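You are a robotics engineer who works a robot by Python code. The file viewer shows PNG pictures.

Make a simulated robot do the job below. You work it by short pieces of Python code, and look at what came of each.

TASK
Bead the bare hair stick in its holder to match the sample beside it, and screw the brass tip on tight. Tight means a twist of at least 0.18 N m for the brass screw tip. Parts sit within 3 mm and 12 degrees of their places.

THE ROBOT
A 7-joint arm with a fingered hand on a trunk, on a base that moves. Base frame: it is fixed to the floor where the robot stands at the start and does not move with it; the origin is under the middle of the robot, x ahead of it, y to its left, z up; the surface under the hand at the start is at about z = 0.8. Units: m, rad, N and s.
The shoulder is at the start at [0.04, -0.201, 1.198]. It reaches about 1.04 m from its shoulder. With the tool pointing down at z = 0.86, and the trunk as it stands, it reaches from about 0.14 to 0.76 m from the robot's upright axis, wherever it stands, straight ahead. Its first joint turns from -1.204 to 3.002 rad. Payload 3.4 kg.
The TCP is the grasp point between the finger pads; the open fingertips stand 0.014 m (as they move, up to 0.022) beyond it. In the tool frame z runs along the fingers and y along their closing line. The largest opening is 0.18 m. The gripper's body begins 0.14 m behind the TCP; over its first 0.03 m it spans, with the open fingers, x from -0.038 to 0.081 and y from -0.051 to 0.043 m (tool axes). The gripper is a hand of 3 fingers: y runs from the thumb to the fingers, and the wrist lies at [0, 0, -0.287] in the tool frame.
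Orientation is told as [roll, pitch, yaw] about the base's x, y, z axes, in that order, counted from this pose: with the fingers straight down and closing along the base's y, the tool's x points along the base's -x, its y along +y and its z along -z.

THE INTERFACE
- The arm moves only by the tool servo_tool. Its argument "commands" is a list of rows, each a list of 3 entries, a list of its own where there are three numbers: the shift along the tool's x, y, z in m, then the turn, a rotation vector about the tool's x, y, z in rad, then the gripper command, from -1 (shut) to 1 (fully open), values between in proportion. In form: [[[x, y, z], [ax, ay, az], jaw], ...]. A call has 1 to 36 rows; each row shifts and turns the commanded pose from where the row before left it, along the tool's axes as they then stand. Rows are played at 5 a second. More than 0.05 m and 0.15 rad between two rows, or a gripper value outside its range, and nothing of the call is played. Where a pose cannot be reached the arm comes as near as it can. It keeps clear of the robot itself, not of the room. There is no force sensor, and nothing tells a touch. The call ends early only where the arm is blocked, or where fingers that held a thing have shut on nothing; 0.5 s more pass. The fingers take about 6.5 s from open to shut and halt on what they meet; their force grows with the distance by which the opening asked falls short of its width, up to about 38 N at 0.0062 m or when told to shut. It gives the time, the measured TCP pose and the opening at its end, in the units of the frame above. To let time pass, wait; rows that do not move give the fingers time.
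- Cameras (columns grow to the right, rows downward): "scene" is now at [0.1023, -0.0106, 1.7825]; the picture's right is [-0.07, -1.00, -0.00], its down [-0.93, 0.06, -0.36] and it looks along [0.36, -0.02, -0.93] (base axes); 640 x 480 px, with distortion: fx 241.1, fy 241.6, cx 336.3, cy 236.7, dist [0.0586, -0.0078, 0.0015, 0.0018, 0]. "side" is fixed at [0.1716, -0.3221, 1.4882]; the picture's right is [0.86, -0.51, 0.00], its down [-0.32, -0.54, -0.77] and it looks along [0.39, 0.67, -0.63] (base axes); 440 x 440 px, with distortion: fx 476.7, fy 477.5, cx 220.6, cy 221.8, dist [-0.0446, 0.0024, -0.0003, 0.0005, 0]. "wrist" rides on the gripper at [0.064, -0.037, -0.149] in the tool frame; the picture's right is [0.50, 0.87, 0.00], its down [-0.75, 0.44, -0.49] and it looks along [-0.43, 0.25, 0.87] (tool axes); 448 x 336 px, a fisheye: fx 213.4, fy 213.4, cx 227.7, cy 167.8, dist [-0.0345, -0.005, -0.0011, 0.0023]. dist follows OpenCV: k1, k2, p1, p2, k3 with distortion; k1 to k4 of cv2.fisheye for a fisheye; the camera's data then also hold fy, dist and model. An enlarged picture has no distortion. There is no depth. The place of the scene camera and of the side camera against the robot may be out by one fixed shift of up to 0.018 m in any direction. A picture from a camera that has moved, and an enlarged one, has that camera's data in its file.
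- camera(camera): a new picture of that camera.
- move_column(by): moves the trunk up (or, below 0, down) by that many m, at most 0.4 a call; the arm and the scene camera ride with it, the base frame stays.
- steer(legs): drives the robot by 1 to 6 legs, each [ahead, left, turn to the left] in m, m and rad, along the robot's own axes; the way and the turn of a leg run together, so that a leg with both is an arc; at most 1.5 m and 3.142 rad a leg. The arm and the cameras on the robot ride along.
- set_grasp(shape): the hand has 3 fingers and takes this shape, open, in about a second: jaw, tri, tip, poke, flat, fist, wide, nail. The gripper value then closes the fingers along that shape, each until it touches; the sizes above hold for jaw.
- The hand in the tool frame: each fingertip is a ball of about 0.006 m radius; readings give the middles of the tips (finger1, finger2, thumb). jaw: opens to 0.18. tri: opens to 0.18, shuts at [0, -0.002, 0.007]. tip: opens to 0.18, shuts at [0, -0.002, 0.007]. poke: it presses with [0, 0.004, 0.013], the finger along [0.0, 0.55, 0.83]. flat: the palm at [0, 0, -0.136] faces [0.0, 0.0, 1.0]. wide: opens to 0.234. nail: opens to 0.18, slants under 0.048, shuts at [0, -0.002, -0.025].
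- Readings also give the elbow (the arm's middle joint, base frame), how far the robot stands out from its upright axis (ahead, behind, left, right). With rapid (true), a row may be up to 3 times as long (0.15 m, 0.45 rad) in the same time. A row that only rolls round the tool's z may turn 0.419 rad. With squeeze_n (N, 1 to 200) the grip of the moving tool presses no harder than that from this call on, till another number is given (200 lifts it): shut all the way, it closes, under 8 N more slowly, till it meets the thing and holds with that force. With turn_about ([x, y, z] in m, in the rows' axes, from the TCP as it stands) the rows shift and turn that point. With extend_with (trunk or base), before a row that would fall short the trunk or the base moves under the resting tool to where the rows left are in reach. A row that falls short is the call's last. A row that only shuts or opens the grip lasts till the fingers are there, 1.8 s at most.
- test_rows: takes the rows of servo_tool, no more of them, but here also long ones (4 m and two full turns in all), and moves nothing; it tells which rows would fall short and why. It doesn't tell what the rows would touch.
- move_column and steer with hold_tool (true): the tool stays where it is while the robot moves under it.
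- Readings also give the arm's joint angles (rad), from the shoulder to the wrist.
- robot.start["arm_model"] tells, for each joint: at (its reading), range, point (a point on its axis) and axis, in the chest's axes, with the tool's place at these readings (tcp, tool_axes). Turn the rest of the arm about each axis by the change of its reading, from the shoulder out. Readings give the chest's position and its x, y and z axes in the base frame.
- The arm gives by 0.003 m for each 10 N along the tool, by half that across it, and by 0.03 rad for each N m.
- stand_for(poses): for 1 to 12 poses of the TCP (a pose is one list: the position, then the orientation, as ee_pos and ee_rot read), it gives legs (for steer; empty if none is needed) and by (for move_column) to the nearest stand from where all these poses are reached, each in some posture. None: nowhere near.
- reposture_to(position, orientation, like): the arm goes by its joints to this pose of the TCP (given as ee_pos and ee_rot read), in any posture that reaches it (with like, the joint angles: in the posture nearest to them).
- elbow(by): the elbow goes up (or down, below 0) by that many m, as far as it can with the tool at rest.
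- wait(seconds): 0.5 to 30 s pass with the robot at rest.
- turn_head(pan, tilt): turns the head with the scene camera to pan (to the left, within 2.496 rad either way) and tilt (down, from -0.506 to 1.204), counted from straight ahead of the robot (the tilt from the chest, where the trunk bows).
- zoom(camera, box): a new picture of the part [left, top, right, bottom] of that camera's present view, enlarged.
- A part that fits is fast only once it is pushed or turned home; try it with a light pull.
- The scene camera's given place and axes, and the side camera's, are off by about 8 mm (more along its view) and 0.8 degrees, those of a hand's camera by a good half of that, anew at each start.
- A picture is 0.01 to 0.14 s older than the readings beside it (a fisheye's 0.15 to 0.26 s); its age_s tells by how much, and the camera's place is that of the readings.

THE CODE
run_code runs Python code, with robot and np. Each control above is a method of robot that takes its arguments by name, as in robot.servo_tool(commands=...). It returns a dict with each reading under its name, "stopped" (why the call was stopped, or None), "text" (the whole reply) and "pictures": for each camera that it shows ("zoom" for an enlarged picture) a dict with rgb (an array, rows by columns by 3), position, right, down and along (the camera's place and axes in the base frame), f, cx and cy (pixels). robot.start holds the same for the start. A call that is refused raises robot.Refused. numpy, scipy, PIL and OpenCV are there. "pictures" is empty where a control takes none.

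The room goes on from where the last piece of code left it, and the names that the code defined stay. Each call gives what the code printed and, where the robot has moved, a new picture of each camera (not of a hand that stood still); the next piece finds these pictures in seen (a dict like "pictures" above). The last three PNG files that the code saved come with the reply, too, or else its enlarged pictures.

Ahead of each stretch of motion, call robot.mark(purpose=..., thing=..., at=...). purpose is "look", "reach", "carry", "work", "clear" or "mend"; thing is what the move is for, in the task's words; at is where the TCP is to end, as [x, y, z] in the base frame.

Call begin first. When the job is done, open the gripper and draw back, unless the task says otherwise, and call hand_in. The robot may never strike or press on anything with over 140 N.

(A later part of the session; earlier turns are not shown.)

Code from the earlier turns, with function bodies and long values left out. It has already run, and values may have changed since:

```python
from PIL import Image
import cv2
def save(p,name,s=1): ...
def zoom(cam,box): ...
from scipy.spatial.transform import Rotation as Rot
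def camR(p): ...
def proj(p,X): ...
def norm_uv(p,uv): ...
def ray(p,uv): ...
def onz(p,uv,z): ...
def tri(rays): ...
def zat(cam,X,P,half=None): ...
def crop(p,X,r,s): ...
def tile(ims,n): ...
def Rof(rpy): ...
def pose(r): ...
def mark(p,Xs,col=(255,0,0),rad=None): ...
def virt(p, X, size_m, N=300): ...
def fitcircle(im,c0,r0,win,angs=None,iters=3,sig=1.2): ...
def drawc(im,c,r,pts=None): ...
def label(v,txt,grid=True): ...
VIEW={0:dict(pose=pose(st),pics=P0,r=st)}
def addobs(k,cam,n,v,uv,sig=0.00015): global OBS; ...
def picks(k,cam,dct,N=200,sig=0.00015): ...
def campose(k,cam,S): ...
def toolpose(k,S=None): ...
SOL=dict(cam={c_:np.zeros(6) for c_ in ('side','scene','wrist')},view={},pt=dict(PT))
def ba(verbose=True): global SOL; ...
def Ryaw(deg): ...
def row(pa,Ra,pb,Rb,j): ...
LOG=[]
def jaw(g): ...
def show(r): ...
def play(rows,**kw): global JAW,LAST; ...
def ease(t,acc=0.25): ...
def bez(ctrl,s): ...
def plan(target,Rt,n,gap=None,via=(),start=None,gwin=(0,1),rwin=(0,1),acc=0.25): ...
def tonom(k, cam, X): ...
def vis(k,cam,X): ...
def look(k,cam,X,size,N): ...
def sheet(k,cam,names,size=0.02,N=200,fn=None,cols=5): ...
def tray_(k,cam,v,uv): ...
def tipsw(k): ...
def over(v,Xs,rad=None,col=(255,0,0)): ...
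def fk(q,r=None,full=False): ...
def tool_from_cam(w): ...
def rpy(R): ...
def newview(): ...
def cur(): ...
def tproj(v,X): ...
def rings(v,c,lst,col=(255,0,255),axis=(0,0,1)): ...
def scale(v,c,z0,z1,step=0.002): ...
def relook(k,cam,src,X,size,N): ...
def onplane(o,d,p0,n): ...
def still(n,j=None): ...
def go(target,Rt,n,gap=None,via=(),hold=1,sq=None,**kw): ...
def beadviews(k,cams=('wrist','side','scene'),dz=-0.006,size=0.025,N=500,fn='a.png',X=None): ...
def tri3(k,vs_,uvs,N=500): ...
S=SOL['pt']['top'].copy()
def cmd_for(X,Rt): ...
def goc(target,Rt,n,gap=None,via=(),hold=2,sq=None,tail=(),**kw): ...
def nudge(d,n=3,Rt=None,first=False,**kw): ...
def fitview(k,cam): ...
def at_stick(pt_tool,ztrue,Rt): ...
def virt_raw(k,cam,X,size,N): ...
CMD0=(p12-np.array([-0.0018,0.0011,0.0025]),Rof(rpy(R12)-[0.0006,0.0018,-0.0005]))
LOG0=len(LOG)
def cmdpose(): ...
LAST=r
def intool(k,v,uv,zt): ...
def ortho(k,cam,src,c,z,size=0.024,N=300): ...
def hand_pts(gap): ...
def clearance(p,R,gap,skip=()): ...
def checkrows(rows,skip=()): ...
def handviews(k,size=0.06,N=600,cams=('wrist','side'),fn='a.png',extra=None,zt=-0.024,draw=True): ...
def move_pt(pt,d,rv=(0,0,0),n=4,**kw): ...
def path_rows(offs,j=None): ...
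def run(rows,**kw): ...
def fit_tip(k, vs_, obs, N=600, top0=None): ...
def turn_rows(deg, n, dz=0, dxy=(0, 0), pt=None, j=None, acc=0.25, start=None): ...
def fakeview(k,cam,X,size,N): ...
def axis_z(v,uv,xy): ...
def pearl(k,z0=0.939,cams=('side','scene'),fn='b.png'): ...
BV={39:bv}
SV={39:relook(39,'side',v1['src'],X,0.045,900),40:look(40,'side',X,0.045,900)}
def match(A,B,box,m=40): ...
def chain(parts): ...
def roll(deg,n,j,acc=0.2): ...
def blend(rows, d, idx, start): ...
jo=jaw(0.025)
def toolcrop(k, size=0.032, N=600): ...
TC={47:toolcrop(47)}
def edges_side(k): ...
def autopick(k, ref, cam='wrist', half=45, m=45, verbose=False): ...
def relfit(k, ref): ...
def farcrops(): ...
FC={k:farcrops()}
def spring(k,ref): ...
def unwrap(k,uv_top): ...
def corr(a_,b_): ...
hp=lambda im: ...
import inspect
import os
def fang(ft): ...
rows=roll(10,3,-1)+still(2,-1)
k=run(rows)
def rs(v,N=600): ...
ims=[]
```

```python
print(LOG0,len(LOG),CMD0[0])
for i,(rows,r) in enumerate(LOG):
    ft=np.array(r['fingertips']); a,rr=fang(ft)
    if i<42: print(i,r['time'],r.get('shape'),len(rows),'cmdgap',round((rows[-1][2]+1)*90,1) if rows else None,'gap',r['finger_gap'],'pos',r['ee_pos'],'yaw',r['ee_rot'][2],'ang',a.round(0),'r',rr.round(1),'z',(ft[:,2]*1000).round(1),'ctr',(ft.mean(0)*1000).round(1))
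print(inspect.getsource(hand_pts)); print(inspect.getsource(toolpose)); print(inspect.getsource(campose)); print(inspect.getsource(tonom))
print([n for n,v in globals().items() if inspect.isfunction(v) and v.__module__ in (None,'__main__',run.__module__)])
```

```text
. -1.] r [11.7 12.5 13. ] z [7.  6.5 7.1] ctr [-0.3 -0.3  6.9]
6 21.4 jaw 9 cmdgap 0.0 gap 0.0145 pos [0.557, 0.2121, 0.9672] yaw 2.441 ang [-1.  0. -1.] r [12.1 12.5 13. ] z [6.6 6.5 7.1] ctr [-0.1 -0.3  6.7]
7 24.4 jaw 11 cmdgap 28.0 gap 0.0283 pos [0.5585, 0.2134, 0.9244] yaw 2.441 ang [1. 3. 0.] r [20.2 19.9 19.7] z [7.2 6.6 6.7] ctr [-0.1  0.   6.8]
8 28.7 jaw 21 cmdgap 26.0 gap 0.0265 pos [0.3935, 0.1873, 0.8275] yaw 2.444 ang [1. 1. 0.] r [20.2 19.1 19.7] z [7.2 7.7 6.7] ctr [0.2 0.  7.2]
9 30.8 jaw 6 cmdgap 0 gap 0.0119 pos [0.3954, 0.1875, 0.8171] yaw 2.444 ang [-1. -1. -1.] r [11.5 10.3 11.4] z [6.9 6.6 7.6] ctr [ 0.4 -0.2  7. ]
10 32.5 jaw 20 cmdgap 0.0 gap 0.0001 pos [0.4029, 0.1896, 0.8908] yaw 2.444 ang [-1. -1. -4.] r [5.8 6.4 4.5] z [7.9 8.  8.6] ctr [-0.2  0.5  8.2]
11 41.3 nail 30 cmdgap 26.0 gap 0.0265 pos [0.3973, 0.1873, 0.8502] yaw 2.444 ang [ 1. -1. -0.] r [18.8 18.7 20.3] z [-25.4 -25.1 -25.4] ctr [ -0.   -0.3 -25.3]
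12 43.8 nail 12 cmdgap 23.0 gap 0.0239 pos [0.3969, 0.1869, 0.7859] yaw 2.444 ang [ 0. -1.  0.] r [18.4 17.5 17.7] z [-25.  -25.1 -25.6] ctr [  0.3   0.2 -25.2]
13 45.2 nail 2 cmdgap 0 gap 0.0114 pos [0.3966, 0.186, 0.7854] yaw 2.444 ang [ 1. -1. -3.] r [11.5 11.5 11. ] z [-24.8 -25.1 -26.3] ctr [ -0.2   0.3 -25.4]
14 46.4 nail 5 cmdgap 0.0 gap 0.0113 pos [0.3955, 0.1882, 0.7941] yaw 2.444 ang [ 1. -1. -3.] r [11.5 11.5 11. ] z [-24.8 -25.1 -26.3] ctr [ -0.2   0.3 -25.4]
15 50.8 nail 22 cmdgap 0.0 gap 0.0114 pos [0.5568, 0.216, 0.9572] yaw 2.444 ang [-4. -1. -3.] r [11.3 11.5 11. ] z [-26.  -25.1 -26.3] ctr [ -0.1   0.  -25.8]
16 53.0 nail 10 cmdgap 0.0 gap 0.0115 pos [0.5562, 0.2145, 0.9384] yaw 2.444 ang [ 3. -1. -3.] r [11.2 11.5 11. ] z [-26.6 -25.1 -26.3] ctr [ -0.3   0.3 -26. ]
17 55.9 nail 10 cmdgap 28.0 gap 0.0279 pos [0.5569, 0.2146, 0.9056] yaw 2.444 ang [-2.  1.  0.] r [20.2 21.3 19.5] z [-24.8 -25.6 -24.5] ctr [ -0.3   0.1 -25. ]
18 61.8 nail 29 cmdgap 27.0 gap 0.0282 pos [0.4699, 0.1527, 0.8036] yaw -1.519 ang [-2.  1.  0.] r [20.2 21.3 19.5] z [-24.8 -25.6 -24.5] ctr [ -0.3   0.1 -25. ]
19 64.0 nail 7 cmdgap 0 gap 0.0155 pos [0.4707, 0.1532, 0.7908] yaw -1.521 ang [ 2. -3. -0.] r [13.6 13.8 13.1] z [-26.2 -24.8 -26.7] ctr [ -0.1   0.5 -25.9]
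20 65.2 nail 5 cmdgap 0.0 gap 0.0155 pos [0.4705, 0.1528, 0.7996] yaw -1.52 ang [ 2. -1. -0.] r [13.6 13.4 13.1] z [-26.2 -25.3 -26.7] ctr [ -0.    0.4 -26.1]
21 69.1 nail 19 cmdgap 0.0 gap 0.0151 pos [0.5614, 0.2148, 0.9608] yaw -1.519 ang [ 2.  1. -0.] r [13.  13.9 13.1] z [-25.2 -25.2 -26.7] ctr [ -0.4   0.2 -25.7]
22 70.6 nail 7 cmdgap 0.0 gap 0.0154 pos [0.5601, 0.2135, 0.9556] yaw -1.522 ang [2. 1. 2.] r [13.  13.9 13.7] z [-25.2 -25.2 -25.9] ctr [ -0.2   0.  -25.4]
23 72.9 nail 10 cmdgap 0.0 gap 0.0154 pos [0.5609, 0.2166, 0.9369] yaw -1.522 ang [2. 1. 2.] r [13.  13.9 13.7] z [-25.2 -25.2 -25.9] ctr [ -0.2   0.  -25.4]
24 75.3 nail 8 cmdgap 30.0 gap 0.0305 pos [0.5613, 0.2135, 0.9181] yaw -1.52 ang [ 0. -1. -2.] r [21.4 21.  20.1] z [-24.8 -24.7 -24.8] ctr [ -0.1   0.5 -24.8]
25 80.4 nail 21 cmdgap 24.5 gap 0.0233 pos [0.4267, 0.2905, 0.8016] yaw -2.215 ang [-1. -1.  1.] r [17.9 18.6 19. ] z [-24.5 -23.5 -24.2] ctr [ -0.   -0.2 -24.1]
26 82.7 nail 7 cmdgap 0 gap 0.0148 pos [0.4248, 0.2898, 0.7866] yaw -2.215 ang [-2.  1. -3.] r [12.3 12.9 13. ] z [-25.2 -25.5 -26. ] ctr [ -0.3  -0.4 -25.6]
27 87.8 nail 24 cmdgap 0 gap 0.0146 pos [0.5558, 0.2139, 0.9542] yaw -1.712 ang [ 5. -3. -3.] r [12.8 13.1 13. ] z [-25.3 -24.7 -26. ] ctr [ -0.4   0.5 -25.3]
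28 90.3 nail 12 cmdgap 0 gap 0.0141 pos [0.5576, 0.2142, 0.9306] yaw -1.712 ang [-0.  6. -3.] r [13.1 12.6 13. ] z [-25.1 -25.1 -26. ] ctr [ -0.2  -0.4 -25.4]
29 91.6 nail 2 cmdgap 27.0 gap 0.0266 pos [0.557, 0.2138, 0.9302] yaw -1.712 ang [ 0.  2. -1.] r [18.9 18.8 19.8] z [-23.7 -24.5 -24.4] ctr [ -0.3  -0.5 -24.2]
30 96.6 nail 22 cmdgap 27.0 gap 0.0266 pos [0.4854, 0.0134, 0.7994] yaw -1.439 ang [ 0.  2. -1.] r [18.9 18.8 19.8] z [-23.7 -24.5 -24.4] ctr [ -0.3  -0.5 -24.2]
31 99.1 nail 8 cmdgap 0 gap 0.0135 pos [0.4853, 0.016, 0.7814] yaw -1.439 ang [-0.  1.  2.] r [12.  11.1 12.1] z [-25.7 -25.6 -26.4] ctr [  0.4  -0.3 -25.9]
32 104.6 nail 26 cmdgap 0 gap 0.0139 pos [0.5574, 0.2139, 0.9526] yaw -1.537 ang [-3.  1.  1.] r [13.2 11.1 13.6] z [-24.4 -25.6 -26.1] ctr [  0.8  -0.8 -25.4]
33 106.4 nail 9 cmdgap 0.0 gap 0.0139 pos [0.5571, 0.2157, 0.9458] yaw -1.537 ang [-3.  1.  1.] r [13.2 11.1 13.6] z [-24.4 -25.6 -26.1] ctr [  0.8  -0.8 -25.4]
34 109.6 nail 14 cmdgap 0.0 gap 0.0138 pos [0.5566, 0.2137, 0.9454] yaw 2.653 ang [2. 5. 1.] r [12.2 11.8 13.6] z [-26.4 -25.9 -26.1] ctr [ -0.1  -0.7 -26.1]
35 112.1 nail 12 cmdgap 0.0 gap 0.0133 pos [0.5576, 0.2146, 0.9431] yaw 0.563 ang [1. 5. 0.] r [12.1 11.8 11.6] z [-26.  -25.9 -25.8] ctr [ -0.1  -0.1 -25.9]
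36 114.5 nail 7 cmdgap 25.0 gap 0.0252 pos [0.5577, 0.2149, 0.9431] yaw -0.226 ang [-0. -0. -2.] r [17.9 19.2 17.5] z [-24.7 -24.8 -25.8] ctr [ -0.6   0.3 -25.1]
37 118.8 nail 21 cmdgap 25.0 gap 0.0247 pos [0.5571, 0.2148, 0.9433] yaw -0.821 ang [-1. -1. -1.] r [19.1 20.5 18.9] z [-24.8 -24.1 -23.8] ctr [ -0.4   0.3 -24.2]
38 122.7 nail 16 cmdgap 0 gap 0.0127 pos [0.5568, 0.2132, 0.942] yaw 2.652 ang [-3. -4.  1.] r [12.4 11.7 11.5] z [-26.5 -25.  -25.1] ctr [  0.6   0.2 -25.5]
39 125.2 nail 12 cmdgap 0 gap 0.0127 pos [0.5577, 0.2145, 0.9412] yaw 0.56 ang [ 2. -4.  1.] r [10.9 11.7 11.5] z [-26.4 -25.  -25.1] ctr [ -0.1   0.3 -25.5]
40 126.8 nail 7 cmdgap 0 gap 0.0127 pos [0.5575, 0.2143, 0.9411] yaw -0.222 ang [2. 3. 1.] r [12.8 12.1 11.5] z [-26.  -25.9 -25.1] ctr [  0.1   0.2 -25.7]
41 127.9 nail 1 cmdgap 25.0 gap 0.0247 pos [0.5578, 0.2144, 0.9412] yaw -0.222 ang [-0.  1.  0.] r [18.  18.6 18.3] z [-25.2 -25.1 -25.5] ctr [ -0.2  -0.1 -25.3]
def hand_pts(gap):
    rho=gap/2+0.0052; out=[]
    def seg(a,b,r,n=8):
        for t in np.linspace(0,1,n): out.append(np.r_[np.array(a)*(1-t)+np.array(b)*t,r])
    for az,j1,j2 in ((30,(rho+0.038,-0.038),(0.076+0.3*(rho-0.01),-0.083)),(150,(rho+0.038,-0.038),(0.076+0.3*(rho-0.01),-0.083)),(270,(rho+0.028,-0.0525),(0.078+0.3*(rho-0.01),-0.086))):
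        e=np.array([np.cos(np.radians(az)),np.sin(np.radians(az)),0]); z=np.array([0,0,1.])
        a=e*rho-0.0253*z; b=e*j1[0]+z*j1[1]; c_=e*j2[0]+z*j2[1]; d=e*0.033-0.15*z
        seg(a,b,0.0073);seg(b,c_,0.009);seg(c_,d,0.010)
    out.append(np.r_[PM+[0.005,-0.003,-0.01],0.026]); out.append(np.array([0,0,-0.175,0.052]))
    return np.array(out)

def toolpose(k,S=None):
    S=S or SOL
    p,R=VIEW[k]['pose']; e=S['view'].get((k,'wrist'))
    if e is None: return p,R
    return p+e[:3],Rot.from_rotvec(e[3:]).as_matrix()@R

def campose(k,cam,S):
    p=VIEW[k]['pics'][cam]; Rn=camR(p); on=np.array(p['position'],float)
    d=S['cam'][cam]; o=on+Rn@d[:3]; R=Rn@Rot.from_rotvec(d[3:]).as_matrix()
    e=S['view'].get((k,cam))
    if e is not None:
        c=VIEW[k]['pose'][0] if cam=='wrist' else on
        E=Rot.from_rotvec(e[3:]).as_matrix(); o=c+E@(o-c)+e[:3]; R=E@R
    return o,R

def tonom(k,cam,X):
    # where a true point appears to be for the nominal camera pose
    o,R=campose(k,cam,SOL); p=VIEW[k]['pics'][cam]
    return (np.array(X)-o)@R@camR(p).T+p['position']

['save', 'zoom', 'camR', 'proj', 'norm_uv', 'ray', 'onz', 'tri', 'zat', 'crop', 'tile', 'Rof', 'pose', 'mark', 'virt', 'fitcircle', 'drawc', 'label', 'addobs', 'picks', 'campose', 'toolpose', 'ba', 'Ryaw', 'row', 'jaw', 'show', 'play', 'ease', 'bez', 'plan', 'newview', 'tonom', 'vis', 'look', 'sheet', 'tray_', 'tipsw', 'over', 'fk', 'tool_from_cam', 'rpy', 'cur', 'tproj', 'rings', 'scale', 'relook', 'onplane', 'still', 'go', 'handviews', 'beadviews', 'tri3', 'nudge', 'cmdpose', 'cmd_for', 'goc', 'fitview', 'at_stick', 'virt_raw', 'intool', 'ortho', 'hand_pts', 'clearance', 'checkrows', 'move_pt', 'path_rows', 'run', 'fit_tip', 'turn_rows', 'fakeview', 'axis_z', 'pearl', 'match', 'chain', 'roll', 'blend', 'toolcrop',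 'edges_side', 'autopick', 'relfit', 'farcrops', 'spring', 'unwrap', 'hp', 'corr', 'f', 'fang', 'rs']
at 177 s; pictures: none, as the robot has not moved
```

```python
print(LOG0,len(LOG),CMD0[0])
for i,(rows,r) in enumerate(LOG[:7]):
    ft=np.array(r['fingertips']); a,rr=fang(ft)
    print(i,r['time'],r.get('shape'),len(rows),'cmdgap',round((rows[-1][2]+1)*90,1),'gap',r['finger_gap'],'pos',r['ee_pos'],'r',rr.round(1),'z',(ft[:,2]*1000).round(1))
p,R=CMD0
for i,(rows,r) in enumerate(LOG[LOG0:]):
    for d,w,j in rows:
        p=p+R@np.array(d); R=R@Rot.from_rotvec(w).as_matrix()
    if i+LOG0<24: print(i+LOG0,((np.array(r['ee_pos'])-p)*1000).round(1))
print([ (round((x[2]+1)*90)) for x in LOG[11][0]], LOG[11][1]['time']-LOG[10][1]['time'])
print({n:np.round(v,4) for n,v in SOL['pt'].items()})
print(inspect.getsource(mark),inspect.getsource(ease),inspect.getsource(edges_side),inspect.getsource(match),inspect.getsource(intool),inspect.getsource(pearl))
```

```text
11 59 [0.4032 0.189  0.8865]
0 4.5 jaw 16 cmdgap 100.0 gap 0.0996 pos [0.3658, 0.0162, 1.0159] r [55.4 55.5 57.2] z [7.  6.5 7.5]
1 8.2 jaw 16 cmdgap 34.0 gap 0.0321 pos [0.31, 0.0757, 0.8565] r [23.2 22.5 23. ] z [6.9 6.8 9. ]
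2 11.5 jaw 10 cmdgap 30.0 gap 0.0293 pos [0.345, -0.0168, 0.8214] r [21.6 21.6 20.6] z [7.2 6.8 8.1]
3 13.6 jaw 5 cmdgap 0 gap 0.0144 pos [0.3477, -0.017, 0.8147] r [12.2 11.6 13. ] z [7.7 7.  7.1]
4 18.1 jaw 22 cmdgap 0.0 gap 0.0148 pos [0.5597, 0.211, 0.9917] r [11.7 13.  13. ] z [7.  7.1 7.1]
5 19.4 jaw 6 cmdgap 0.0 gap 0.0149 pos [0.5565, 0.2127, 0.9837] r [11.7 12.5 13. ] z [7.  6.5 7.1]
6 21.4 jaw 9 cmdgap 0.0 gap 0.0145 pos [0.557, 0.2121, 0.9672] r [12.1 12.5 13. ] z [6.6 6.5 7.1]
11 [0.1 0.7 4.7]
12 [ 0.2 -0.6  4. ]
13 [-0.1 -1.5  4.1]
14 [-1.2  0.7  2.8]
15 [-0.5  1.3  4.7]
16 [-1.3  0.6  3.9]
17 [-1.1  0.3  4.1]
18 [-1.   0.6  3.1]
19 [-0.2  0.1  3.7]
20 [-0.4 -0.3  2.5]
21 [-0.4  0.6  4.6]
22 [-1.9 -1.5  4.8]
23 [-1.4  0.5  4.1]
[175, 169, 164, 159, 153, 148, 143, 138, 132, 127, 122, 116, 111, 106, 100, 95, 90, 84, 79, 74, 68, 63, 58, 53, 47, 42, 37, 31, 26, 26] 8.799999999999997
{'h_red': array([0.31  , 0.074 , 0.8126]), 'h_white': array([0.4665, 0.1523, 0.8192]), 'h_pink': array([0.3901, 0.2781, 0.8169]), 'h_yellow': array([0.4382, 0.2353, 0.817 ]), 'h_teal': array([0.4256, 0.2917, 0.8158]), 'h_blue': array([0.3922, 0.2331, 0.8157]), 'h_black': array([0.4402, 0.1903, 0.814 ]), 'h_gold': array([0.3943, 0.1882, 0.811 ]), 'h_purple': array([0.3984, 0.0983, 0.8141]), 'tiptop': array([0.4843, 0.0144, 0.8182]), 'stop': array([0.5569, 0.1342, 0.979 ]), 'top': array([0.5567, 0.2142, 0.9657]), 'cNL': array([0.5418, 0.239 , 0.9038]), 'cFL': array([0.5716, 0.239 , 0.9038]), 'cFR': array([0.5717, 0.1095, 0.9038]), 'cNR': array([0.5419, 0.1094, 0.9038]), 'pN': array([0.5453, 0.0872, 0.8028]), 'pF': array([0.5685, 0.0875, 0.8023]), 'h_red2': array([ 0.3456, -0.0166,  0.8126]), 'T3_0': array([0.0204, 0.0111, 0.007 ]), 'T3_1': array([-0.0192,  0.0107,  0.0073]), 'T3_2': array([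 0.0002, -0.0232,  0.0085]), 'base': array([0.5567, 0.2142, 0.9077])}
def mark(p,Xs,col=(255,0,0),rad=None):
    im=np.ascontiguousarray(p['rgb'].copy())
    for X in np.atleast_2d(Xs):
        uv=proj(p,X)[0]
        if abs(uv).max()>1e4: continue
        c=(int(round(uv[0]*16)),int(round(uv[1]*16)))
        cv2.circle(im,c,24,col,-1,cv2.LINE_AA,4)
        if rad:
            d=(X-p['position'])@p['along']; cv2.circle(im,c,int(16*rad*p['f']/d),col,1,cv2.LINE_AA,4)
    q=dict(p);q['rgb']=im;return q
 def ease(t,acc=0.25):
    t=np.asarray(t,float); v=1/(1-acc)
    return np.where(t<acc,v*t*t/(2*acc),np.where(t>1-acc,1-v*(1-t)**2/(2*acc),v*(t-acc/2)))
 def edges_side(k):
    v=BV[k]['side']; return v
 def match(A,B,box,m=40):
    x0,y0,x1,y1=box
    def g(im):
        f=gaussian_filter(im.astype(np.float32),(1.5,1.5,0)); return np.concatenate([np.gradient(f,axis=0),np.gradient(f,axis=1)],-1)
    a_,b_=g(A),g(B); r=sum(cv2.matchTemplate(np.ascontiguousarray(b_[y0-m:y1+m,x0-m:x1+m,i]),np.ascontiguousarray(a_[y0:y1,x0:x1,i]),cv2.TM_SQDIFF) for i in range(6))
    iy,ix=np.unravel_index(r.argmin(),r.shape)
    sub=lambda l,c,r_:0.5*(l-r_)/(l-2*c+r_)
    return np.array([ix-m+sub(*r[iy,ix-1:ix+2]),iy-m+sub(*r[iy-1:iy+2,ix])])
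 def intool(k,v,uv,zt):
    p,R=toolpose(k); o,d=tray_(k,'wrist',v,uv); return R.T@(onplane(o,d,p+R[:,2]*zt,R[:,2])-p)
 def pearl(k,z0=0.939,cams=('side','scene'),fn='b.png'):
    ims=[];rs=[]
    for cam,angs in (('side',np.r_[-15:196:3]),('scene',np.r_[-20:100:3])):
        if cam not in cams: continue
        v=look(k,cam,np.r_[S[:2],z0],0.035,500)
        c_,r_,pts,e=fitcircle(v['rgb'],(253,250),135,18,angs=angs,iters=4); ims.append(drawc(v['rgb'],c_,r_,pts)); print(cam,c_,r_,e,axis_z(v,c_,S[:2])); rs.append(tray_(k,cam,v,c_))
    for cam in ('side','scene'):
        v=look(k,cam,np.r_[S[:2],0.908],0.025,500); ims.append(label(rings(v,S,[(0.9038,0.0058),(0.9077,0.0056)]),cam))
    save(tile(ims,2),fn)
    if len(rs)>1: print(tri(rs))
at 177 s; pictures: none, as the robot has not moved
```

```python
robot.mark(purpose="clear",thing="brass screw tip",at=[0.5565,0.2137,0.939])
XS=np.r_[S[:2],0.960]
SW={59:look(59,'side',XS,0.045,900)}
for kk in SV:
    if SV[kk]['rgb'].shape[0]==900: SW[kk]=SV[kk]
k=run(still(2,jo))
BV[k]=beadviews(k,X=S+[0,0,0.004],size=0.032,N=600)
SW[k]=look(k,'side',XS,0.045,900); TC[k]=toolcrop(k); FC[k]=farcrops()
spring(k,k-1)
save(tile([label(BV[kk][c],f'{c} {kk}') for kk in (k-1,k) for c in ('wrist','side','scene')],3),'a.png')
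save(tile([label(SW[kk],f'{kk}') for kk in (k-1,k)],2),'b.png')
```

```text
t 178.0 stopped None pos [0.5564, 0.2138, 0.9405] rot [0.008, -0.001, -0.048] gap 0.0243
  tips [[0.0165, 0.0087, -0.0248], [-0.0169, 0.0097, -0.0239], [-0.0004, -0.0179, -0.0257]] q [1.735, -0.134, -1.639, 0.955, -1.447, 1.553, 2.705] elbow [0.4158, -0.1203, 1.2281] chest [0.0256, -0.001, 1.1974]
view 60 tool [0.5559 0.2147 0.9395] [ 0.0056  0.0017 -0.0485]
cmd [0.5573 0.2134 0.9361] [ 0.0052 -0.0027 -0.0524]
60 vs 59 n 19 shift mm [-0.4641 -0.4456  0.1733] turn mrad [  3.3227   0.5891 -11.8478] median res 0.5815456451382234 sd yaw 0.18049044904389652
at 178 s; pictures: scene, wrist, side, a.png, b.png
```

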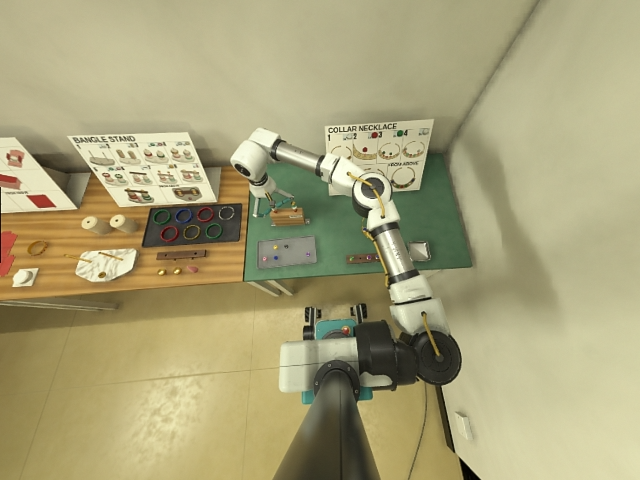

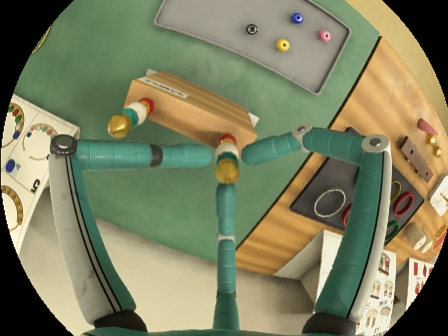

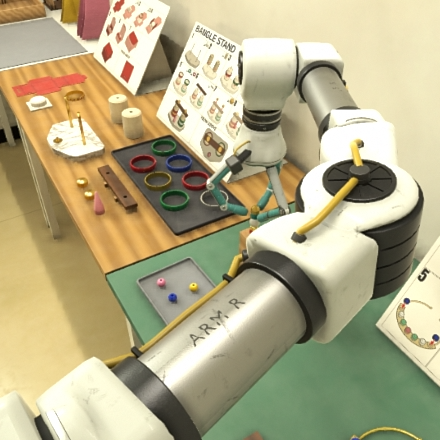

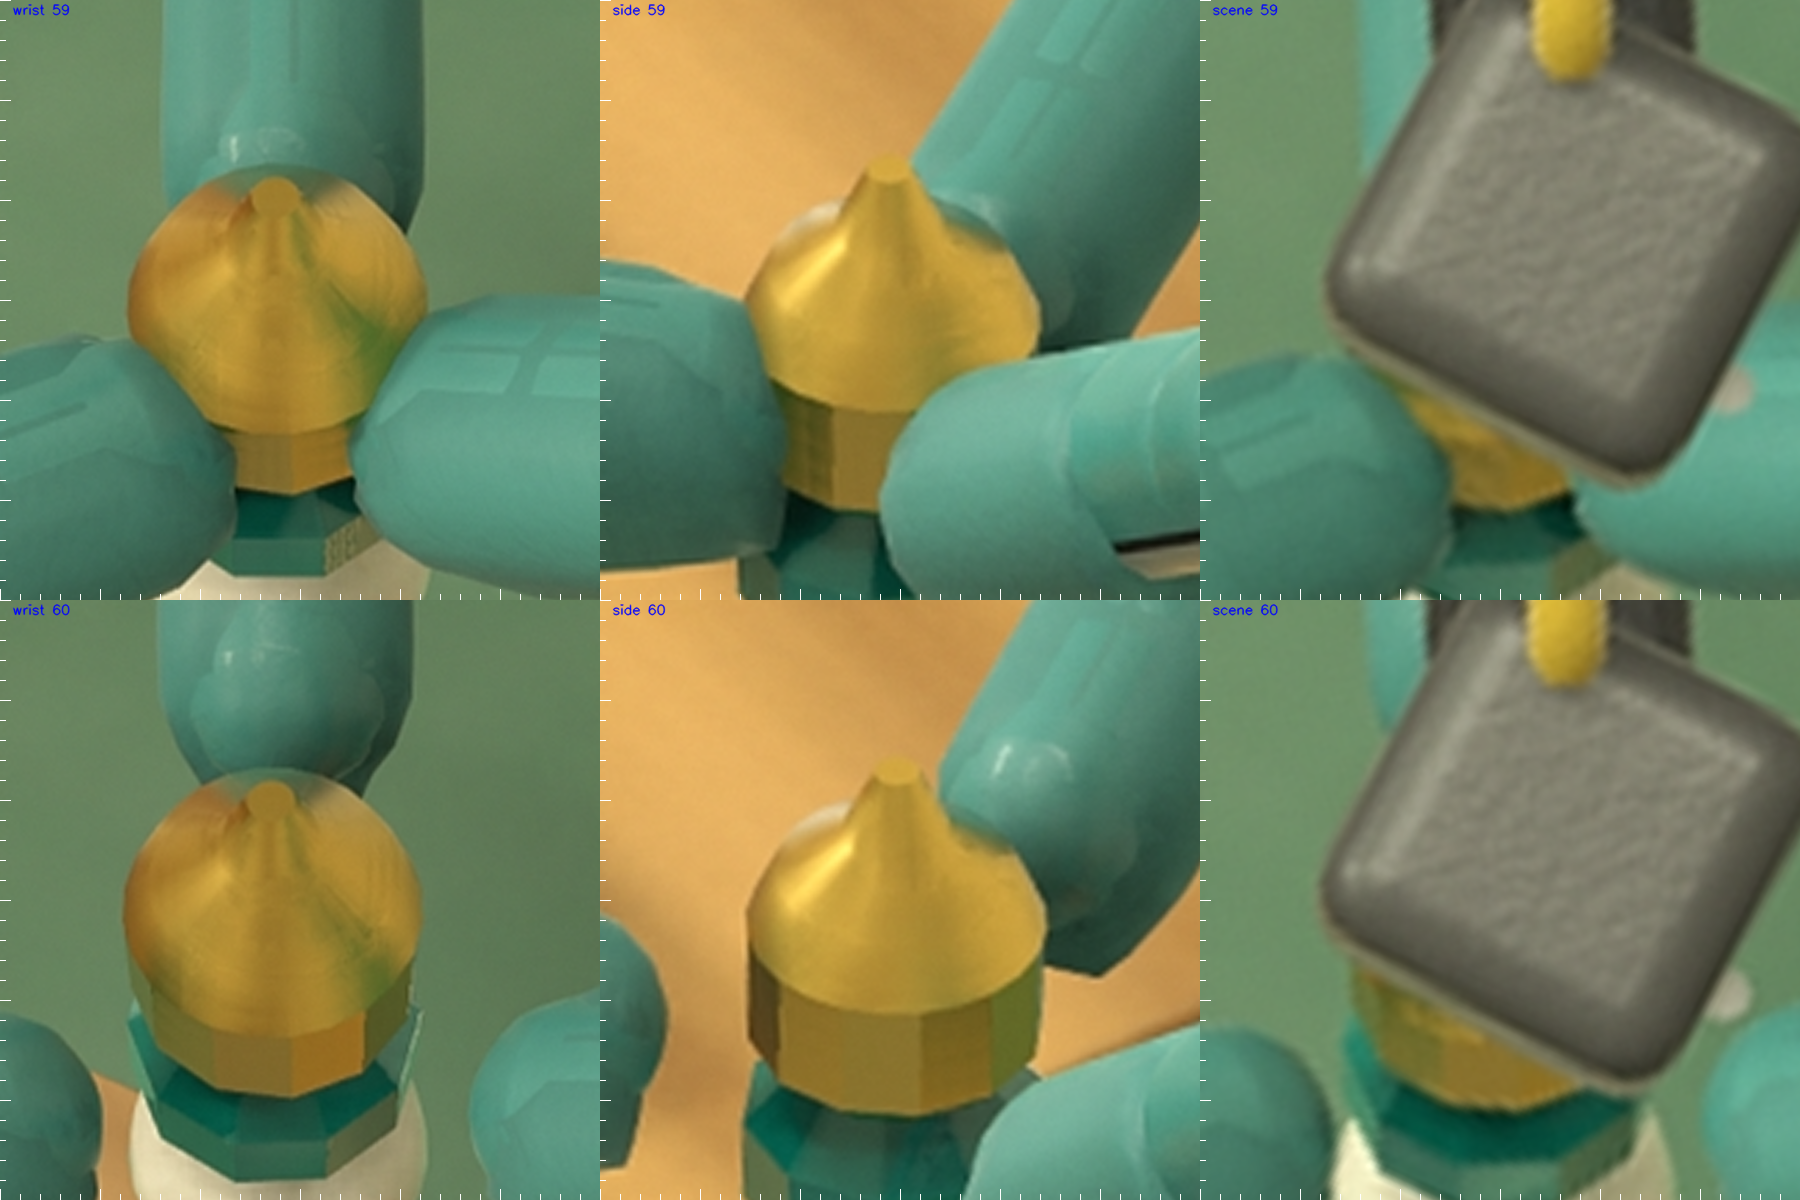

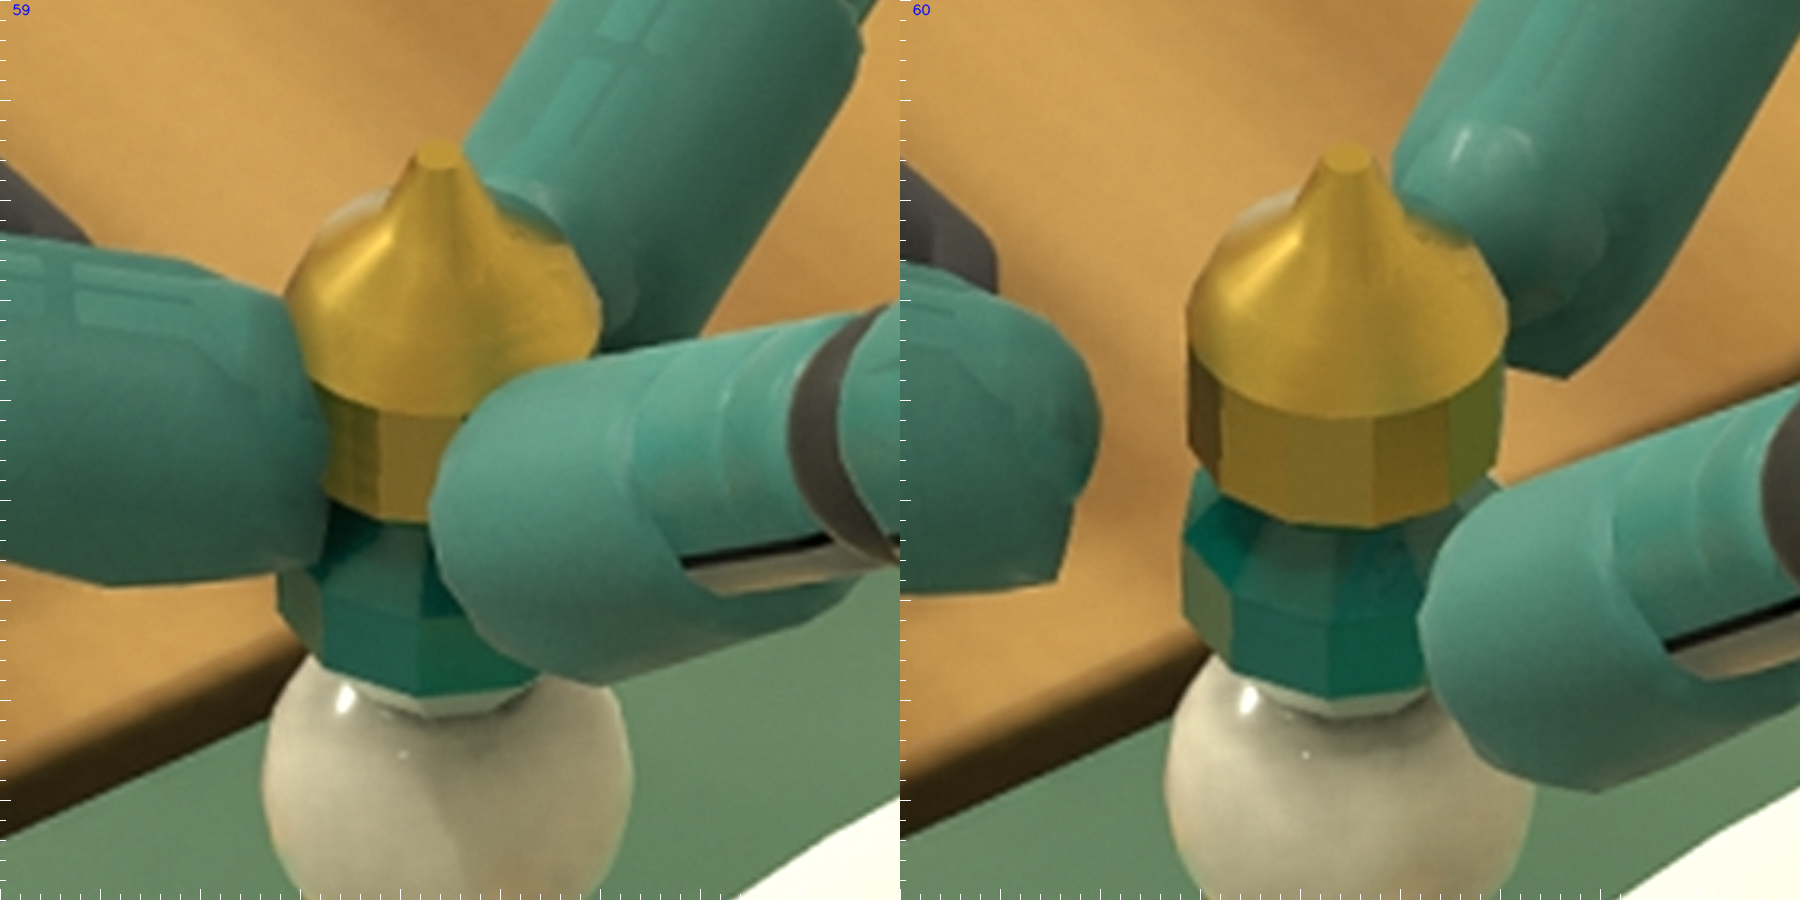

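```python
for kk in (51,52,57,58,59,60):
    print(kk,{c:VIEW[kk]['pics'][c].get('age_s') for c in VIEW[kk]['pics']},[x.get('age_s') for x in FC[kk]])
print(list(FC[59][0].keys()))
for i in (-9,-10,-4,-3,-2,-1):
    rows,r=LOG[i]; print(r['time'],[round(np.degrees(x[1][2]),1) for x in rows])
x=spring(60,59)
d=match(BV[59]['scene']['rgb'],BV[60]['scene']['rgb'],(250,50,540,400),m=20); print('housing shift px',d)
o0,R0_=campose(59,'wrist',SOL); c0=toolpose(59)[0]
v=BV[59]['scene']
for nm,xx in (('all',x),('no yaw',x*[1,1,1,1,1,0]),('yaw only',x*[0,0,0,0,0,1])):
    E=Rot.from_rotvec(xx[3:]).as_matrix(); h0=o0+[0,0,0.02]; h1=c0+E@(h0-c0)+xx[:3]
    print(nm,(h1-h0)*1000,proj(v,tonom(59,'scene',h1))-proj(v,tonom(59,'scene',h0)))
print('tip shift scene',match(BV[59]['scene']['rgb'],BV[60]['scene']['rgb'],(270,490,370,570),m=20))
print('side bg',match(SW[59]['rgb'],SW[60]['rgb'],(30,660,250,860),m=20),'side tip',match(SW[59]['rgb'],SW[60]['rgb'],(330,130,450,300),m=20))
print(sorted(os.listdir('pics'))[-12:])
```

```text
51 {'side': 0.031, 'scene': 0.037, 'wrist': 0.19} [0.19, 0.19, 0.19, 0.19, 0.19, 0.19, 0.19]
52 {'side': 0.031, 'scene': 0.037, 'wrist': 0.19} [0.19, 0.19, 0.19, 0.19, 0.19, 0.19, 0.19]
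57 {'side': 0.027, 'scene': 0.033, 'wrist': 0.186} [0.186, 0.186, 0.186, 0.186, 0.186, 0.186, 0.186]
58 {'side': 0.024, 'scene': 0.029, 'wrist': 0.182} [0.182, 0.182, 0.182, 0.182, 0.182, 0.182, 0.182]
59 {'side': 0.027, 'scene': 0.033, 'wrist': 0.185} [0.185, 0.185, 0.185, 0.185, 0.185, 0.185, 0.185]
60 {'side': 0.026, 'scene': 0.032, 'wrist': 0.185} [0.185, 0.185, 0.185, 0.185, 0.185, 0.185, 0.185]
['position', 'right', 'down', 'along', 'f', 'cx', 'cy', 'age_s', 'rgb']
158.3 [np.float64(0.0)]
157.1 [np.float64(2.9), np.float64(7.6), np.float64(8.0), np.float64(8.0), np.float64(8.0), np.float64(7.6), np.float64(2.9), np.float64(0.0), np.float64(0.0), np.float64(0.0)]
174.4 [np.float64(0.0), np.float64(0.0), np.float64(1.7), np.float64(4.1), np.float64(4.2), np.float64(4.2), np.float64(4.1), np.float64(1.7), np.float64(0.0), np.float64(0.0), np.float64(0.0)]
175.5 [np.float64(3.8), np.float64(5.4), np.float64(3.8), np.float64(0.0), np.float64(0.0)]
176.6 [np.float64(2.9), np.float64(4.2), np.float64(2.9), np.float64(0.0), np.float64(0.0)]
178.0 [np.float64(0.0), np.float64(0.0)]
60 vs 59 n 19 shift mm [-0.4641 -0.4456  0.1733] turn mrad [  3.3227   0.5891 -11.8478] median res 0.5815456451382234 sd yaw 0.18049044904389652
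housing shift px [-4.7906  5.5488]
all [-0.764  -0.2358  0.0997] [[-2.582  13.7403]]
no yaw [-0.3632 -1.0148  0.0982] [[17.0762 13.148 ]]
yaw only [-0.3974  0.7795  0.    ] [[-19.6255   0.5466]]
tip shift scene [7.9337 0.2422]
side bg [-0.0399 -0.0137] side tip [7.8834 1.7922]
['994_zoom.json', '994_zoom.png', '995_zoom.json', '995_zoom.png', '996_zoom.json', '996_zoom.png', '997_zoom.json', '997_zoom.png', '998_zoom.json', '998_zoom.png', '999_zoom.json', '999_zoom.png']
at 178 s; pictures: none, as the robot has not moved
```

```python
def ecc(A,B,mask,mode=cv2.MOTION_EUCLIDEAN,init=(0,0),g=5):
    ga,gb=[cv2.cvtColor(x,cv2.COLOR_RGB2GRAY).astype(np.float32) for x in (A,B)]
    W=np.array([[1,0,init[0]],[0,1,init[1]]],np.float32)
    cc,W=cv2.findTransformECC(ga,gb,W,mode,(3,200,1e-8),mask,g); return cc,W
A,B=BV[59]['scene'],BV[60]['scene']
# roll of the virtual crops against the camera body
Ra=camR(VIEW[59]['pics']['scene']).T@camR(A); Rb=camR(VIEW[60]['pics']['scene']).T@camR(B)
print('crop B vs crop A in camera body (mrad)',Rot.from_matrix(Ra.T@Rb).as_rotvec()*1000,'f',A['f'])
m=np.zeros((600,600),np.uint8); cv2.fillPoly(m,[np.array([[110,280],[230,40],[280,90],[430,95],[470,10],[590,90],[590,250],[470,490],[410,495],[300,415],[150,335]])],255)
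for mode in (cv2.MOTION_EUCLIDEAN,cv2.MOTION_AFFINE):
    cc,W=ecc(A['rgb'],B['rgb'],m,mode,(-5,5)); print(cc,W,'rot mrad',1000*(W[1,0]-W[0,1])/2)
sa,sb=VIEW[59]['pics']['scene']['rgb'],VIEW[60]['pics']['scene']['rgb']
m2=np.zeros((480,640),np.uint8); m2[130:300,10:225]=255; m2[120:150,330:440]=255; m2[235:280,250:350]=255; m2[130:270,410:470]=255
cc,W=ecc(sa,sb,m2,g=3); print('scene background',cc,W,'rot mrad',1000*(W[1,0]-W[0,1])/2)
sa,sb=VIEW[59]['pics']['side']['rgb'],VIEW[60]['pics']['side']['rgb']
up=lambda x:cv2.resize(x[30:230,200:330],None,fx=6,fy=6,interpolation=cv2.INTER_CUBIC)
ua,ub=up(sa),up(sb)
for nm,box in (('housing',(190,715,330,860)),('cable',(255,620,330,720)),('palm top',(240,500,520,620)),('wrist',(260,380,500,500)),('upper',(260,60,520,330)),('bg',(30,300,200,550))):
    print(nm,match(ua,ub,box,m=15)/6)
save(tile([ua,ub],2),'a.png')
```

```text
crop B vs crop A in camera body (mrad) [0.2744 0.2584 0.8002] f 18089.51340060564
0.9960030645417034 [[ 1.      0.0031 -5.395 ]
 [-0.0031  1.      6.6965]] rot mrad -3.0621057
0.996220945903773 [[ 1.0011  0.0028 -5.6903]
 [-0.0006  1.0012  5.3556]] rot mrad -1.6799984
scene background 0.9996362218856446 [[ 1.     -0.      0.0735]
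 [ 0.      1.     -0.0767]] rot mrad 0.044748552
housing [-0.2814 -0.1651]
cable [-0.4244 -0.1367]
palm top [-0.3737 -0.2188]
wrist [-0.2194 -0.2518]
upper [-0.2564 -0.3088]
bg [-0.0005  0.0028]
at 178 s; pictures: a.png
```

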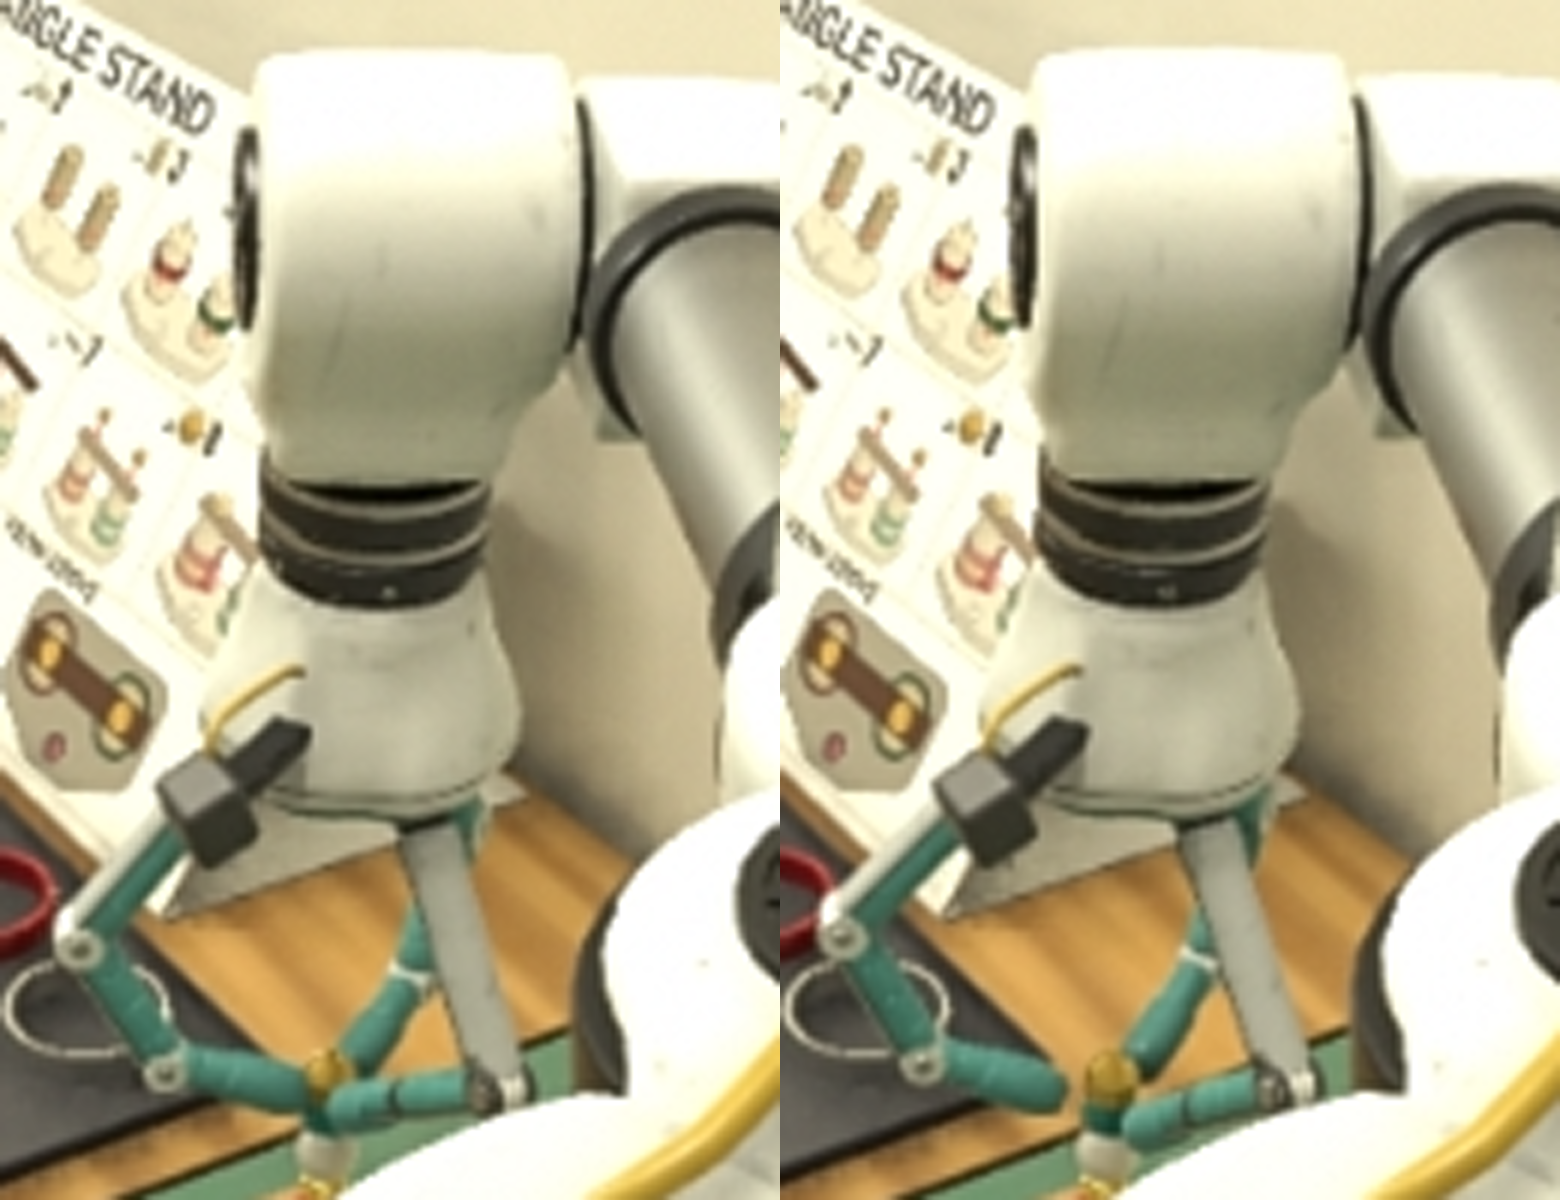

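```python
import json,glob
XSm=np.r_[SOL['pt']['stop'][:2],0.960]
cands=[]
for fn in glob.glob('pics/*_zoom.json'):
    j=json.load(open(fn)); n=int(os.path.basename(fn).split('_')[0])
    if np.linalg.norm(np.array(j['position'])-[0.1716,-0.3221,1.4882])<0.01:
        d=tonom(0,'side',XSm)-j['position']; d/=np.linalg.norm(d); ang=np.arccos(np.clip(d@np.array(j['along'])/np.linalg.norm(j['along']),-1,1))
        if ang<0.06: cands.append((n,round(ang,3),round(j['f']),fn))
print(sorted(cands)); print(j)
```

```text
[]
{'position': [0.4334, 0.3658, 0.9491], 'right': [0.9927, -0.12, 0.0046], 'down': [-0.1065, -0.8617, 0.4959], 'along': [-0.0555, -0.4929, -0.8683], 'f': 1671.3, 'cx': 249.4, 'cy': -880.2, 'age_s': 0.191}
at 178 s; pictures: none, as the robot has not moved
```

```python
def loadpic(fn):
    j=json.load(open(fn)); j={k_:(np.array(v) if isinstance(v,list) else v) for k_,v in j.items()}; j['rgb']=np.array(Image.open(fn[:-4]+'png').convert('RGB')); return j
cands=[]
for fn in glob.glob('pics/*_zoom.json'):
    j=json.load(open(fn)); n=int(os.path.basename(fn).split('_')[0])
    if np.linalg.norm(np.array(j['position'])-[0.1716,-0.3221,1.4882])<0.01 and n<200:
        P_=loadpic(fn); uv=proj(P_,tonom(0,'side',XSm))[0]; H,W=P_['rgb'].shape[:2]
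        if 0<uv[0]<W and 0<uv[1]<H: cands.append((n,uv.round(),round(j['f']),fn))
cands.sort(key=lambda c:c[0]); print(cands)
best=max([c for c in cands if 80<c[1][1]<380 and 50<c[1][0]<390],key=lambda c:min(c[2],2900))
Dm=np.linalg.norm(XSm-campose(0,'side',SOL)[0])
SAMP=virt(loadpic(best[3]),tonom(0,'side',XSm),0.045,900)
save(tile([label(SAMP,'sample'),label(SW[60],'now')],2),'a.png')
```

```text
[(2, array([259., 129.]), 1610, 'pics/002_zoom.json'), (5, array([294., 209.]), 2996, 'pics/005_zoom.json'), (23, array([401.,  60.]), 3488, 'pics/023_zoom.json'), (54, array([218., 280.]), 3488, 'pics/054_zoom.json'), (55, array([416., 426.]), 3488, 'pics/055_zoom.json'), (57, array([431., 309.]), 3493, 'pics/057_zoom.json'), (58, array([130.,   2.]), 3479, 'pics/058_zoom.json'), (148, array([208., 302.]), 4749, 'pics/148_zoom.json')]
at 178 s; pictures: a.png
```

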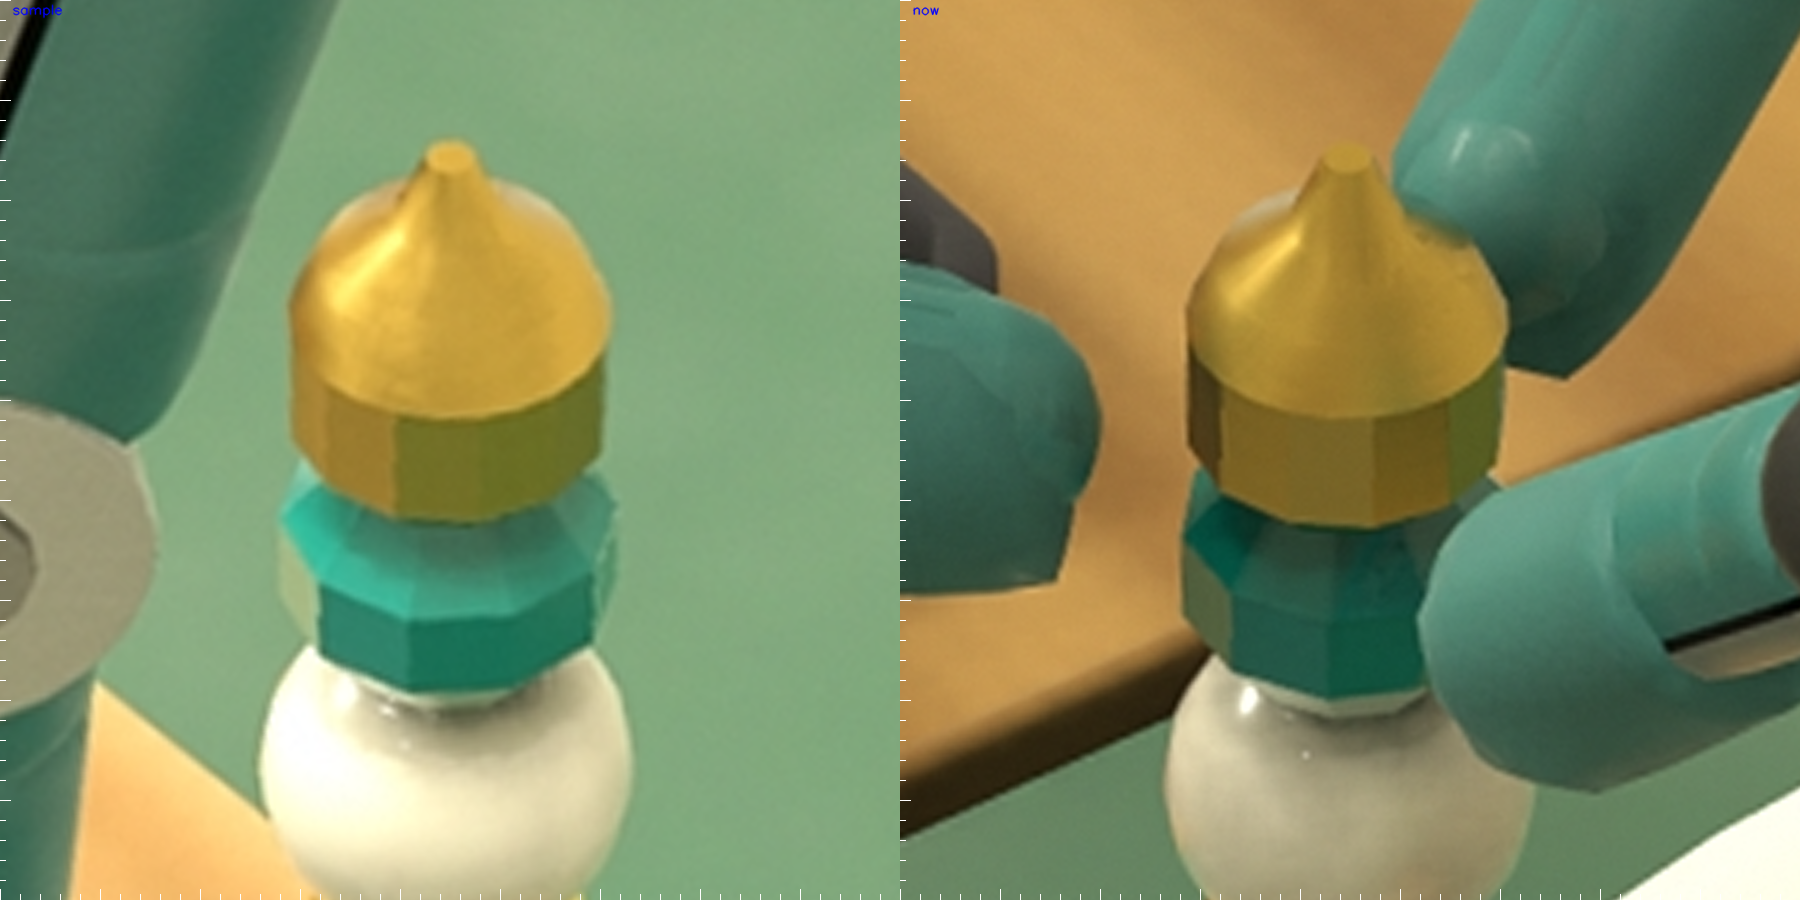

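```python
for kk in range(45,61): print(kk,VIEW[kk]['cmd'][0],round(np.degrees(rpy(VIEW[kk]['cmd'][1])[2])%360))
rows,r=LOG[-8]; print(r['time']); 
for x in rows: print((np.array(x[0])*1000).round(2),round(np.degrees(x[1][2]),1),round(x[2],2))
```

```text
45 [0.5575 0.2134 0.9386] 315
46 [0.5573 0.2138 0.9372] 152
47 [0.5573 0.2138 0.9372] 127
48 [0.5573 0.2138 0.9372] 107
49 [0.5573 0.2138 0.9372] 82
50 [0.5573 0.2136 0.9371] 32
51 [0.5577 0.2132 0.937 ] 347
52 [0.5577 0.2132 0.937 ] 347
53 [0.5574 0.2137 0.9379] 295
54 [0.5574 0.2137 0.9369] 250
55 [0.5574 0.2138 0.9363] 145
56 [0.5573 0.2134 0.9361] 40
57 [0.5573 0.2134 0.9361] 20
58 [0.5573 0.2134 0.9361] 7
59 [0.5573 0.2134 0.9361] 357
60 [0.5573 0.2134 0.9361] 357
163.8
[ 0.2   0.21 -0.45] -3.0 -0.72
[0 0 0] -8.9 -0.72
[0 0 0] -14.9 -0.72
[0 0 0] -20.3 -0.72
[0 0 0] -21.4 -0.72
[0 0 0] -21.4 -0.72
[0 0 0] -21.4 -0.72
[0 0 0] -21.4 -0.72
[0 0 0] -21.4 -0.72
[0 0 0] -21.4 -0.72
[0 0 0] -21.4 -0.72
[0 0 0] -21.4 -0.72
[0 0 0] -21.4 -0.72
[0 0 0] -21.4 -0.72
[0 0 0] -20.3 -0.72
[0 0 0] -14.9 -0.72
[0 0 0] -8.9 -0.72
[ 0.29 -0.04 -0.45] -3.0 -0.72
[0 0 0] 0.0 -0.72
[0 0 0] 0.0 -1
at 178 s; pictures: none, as the robot has not moved
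```

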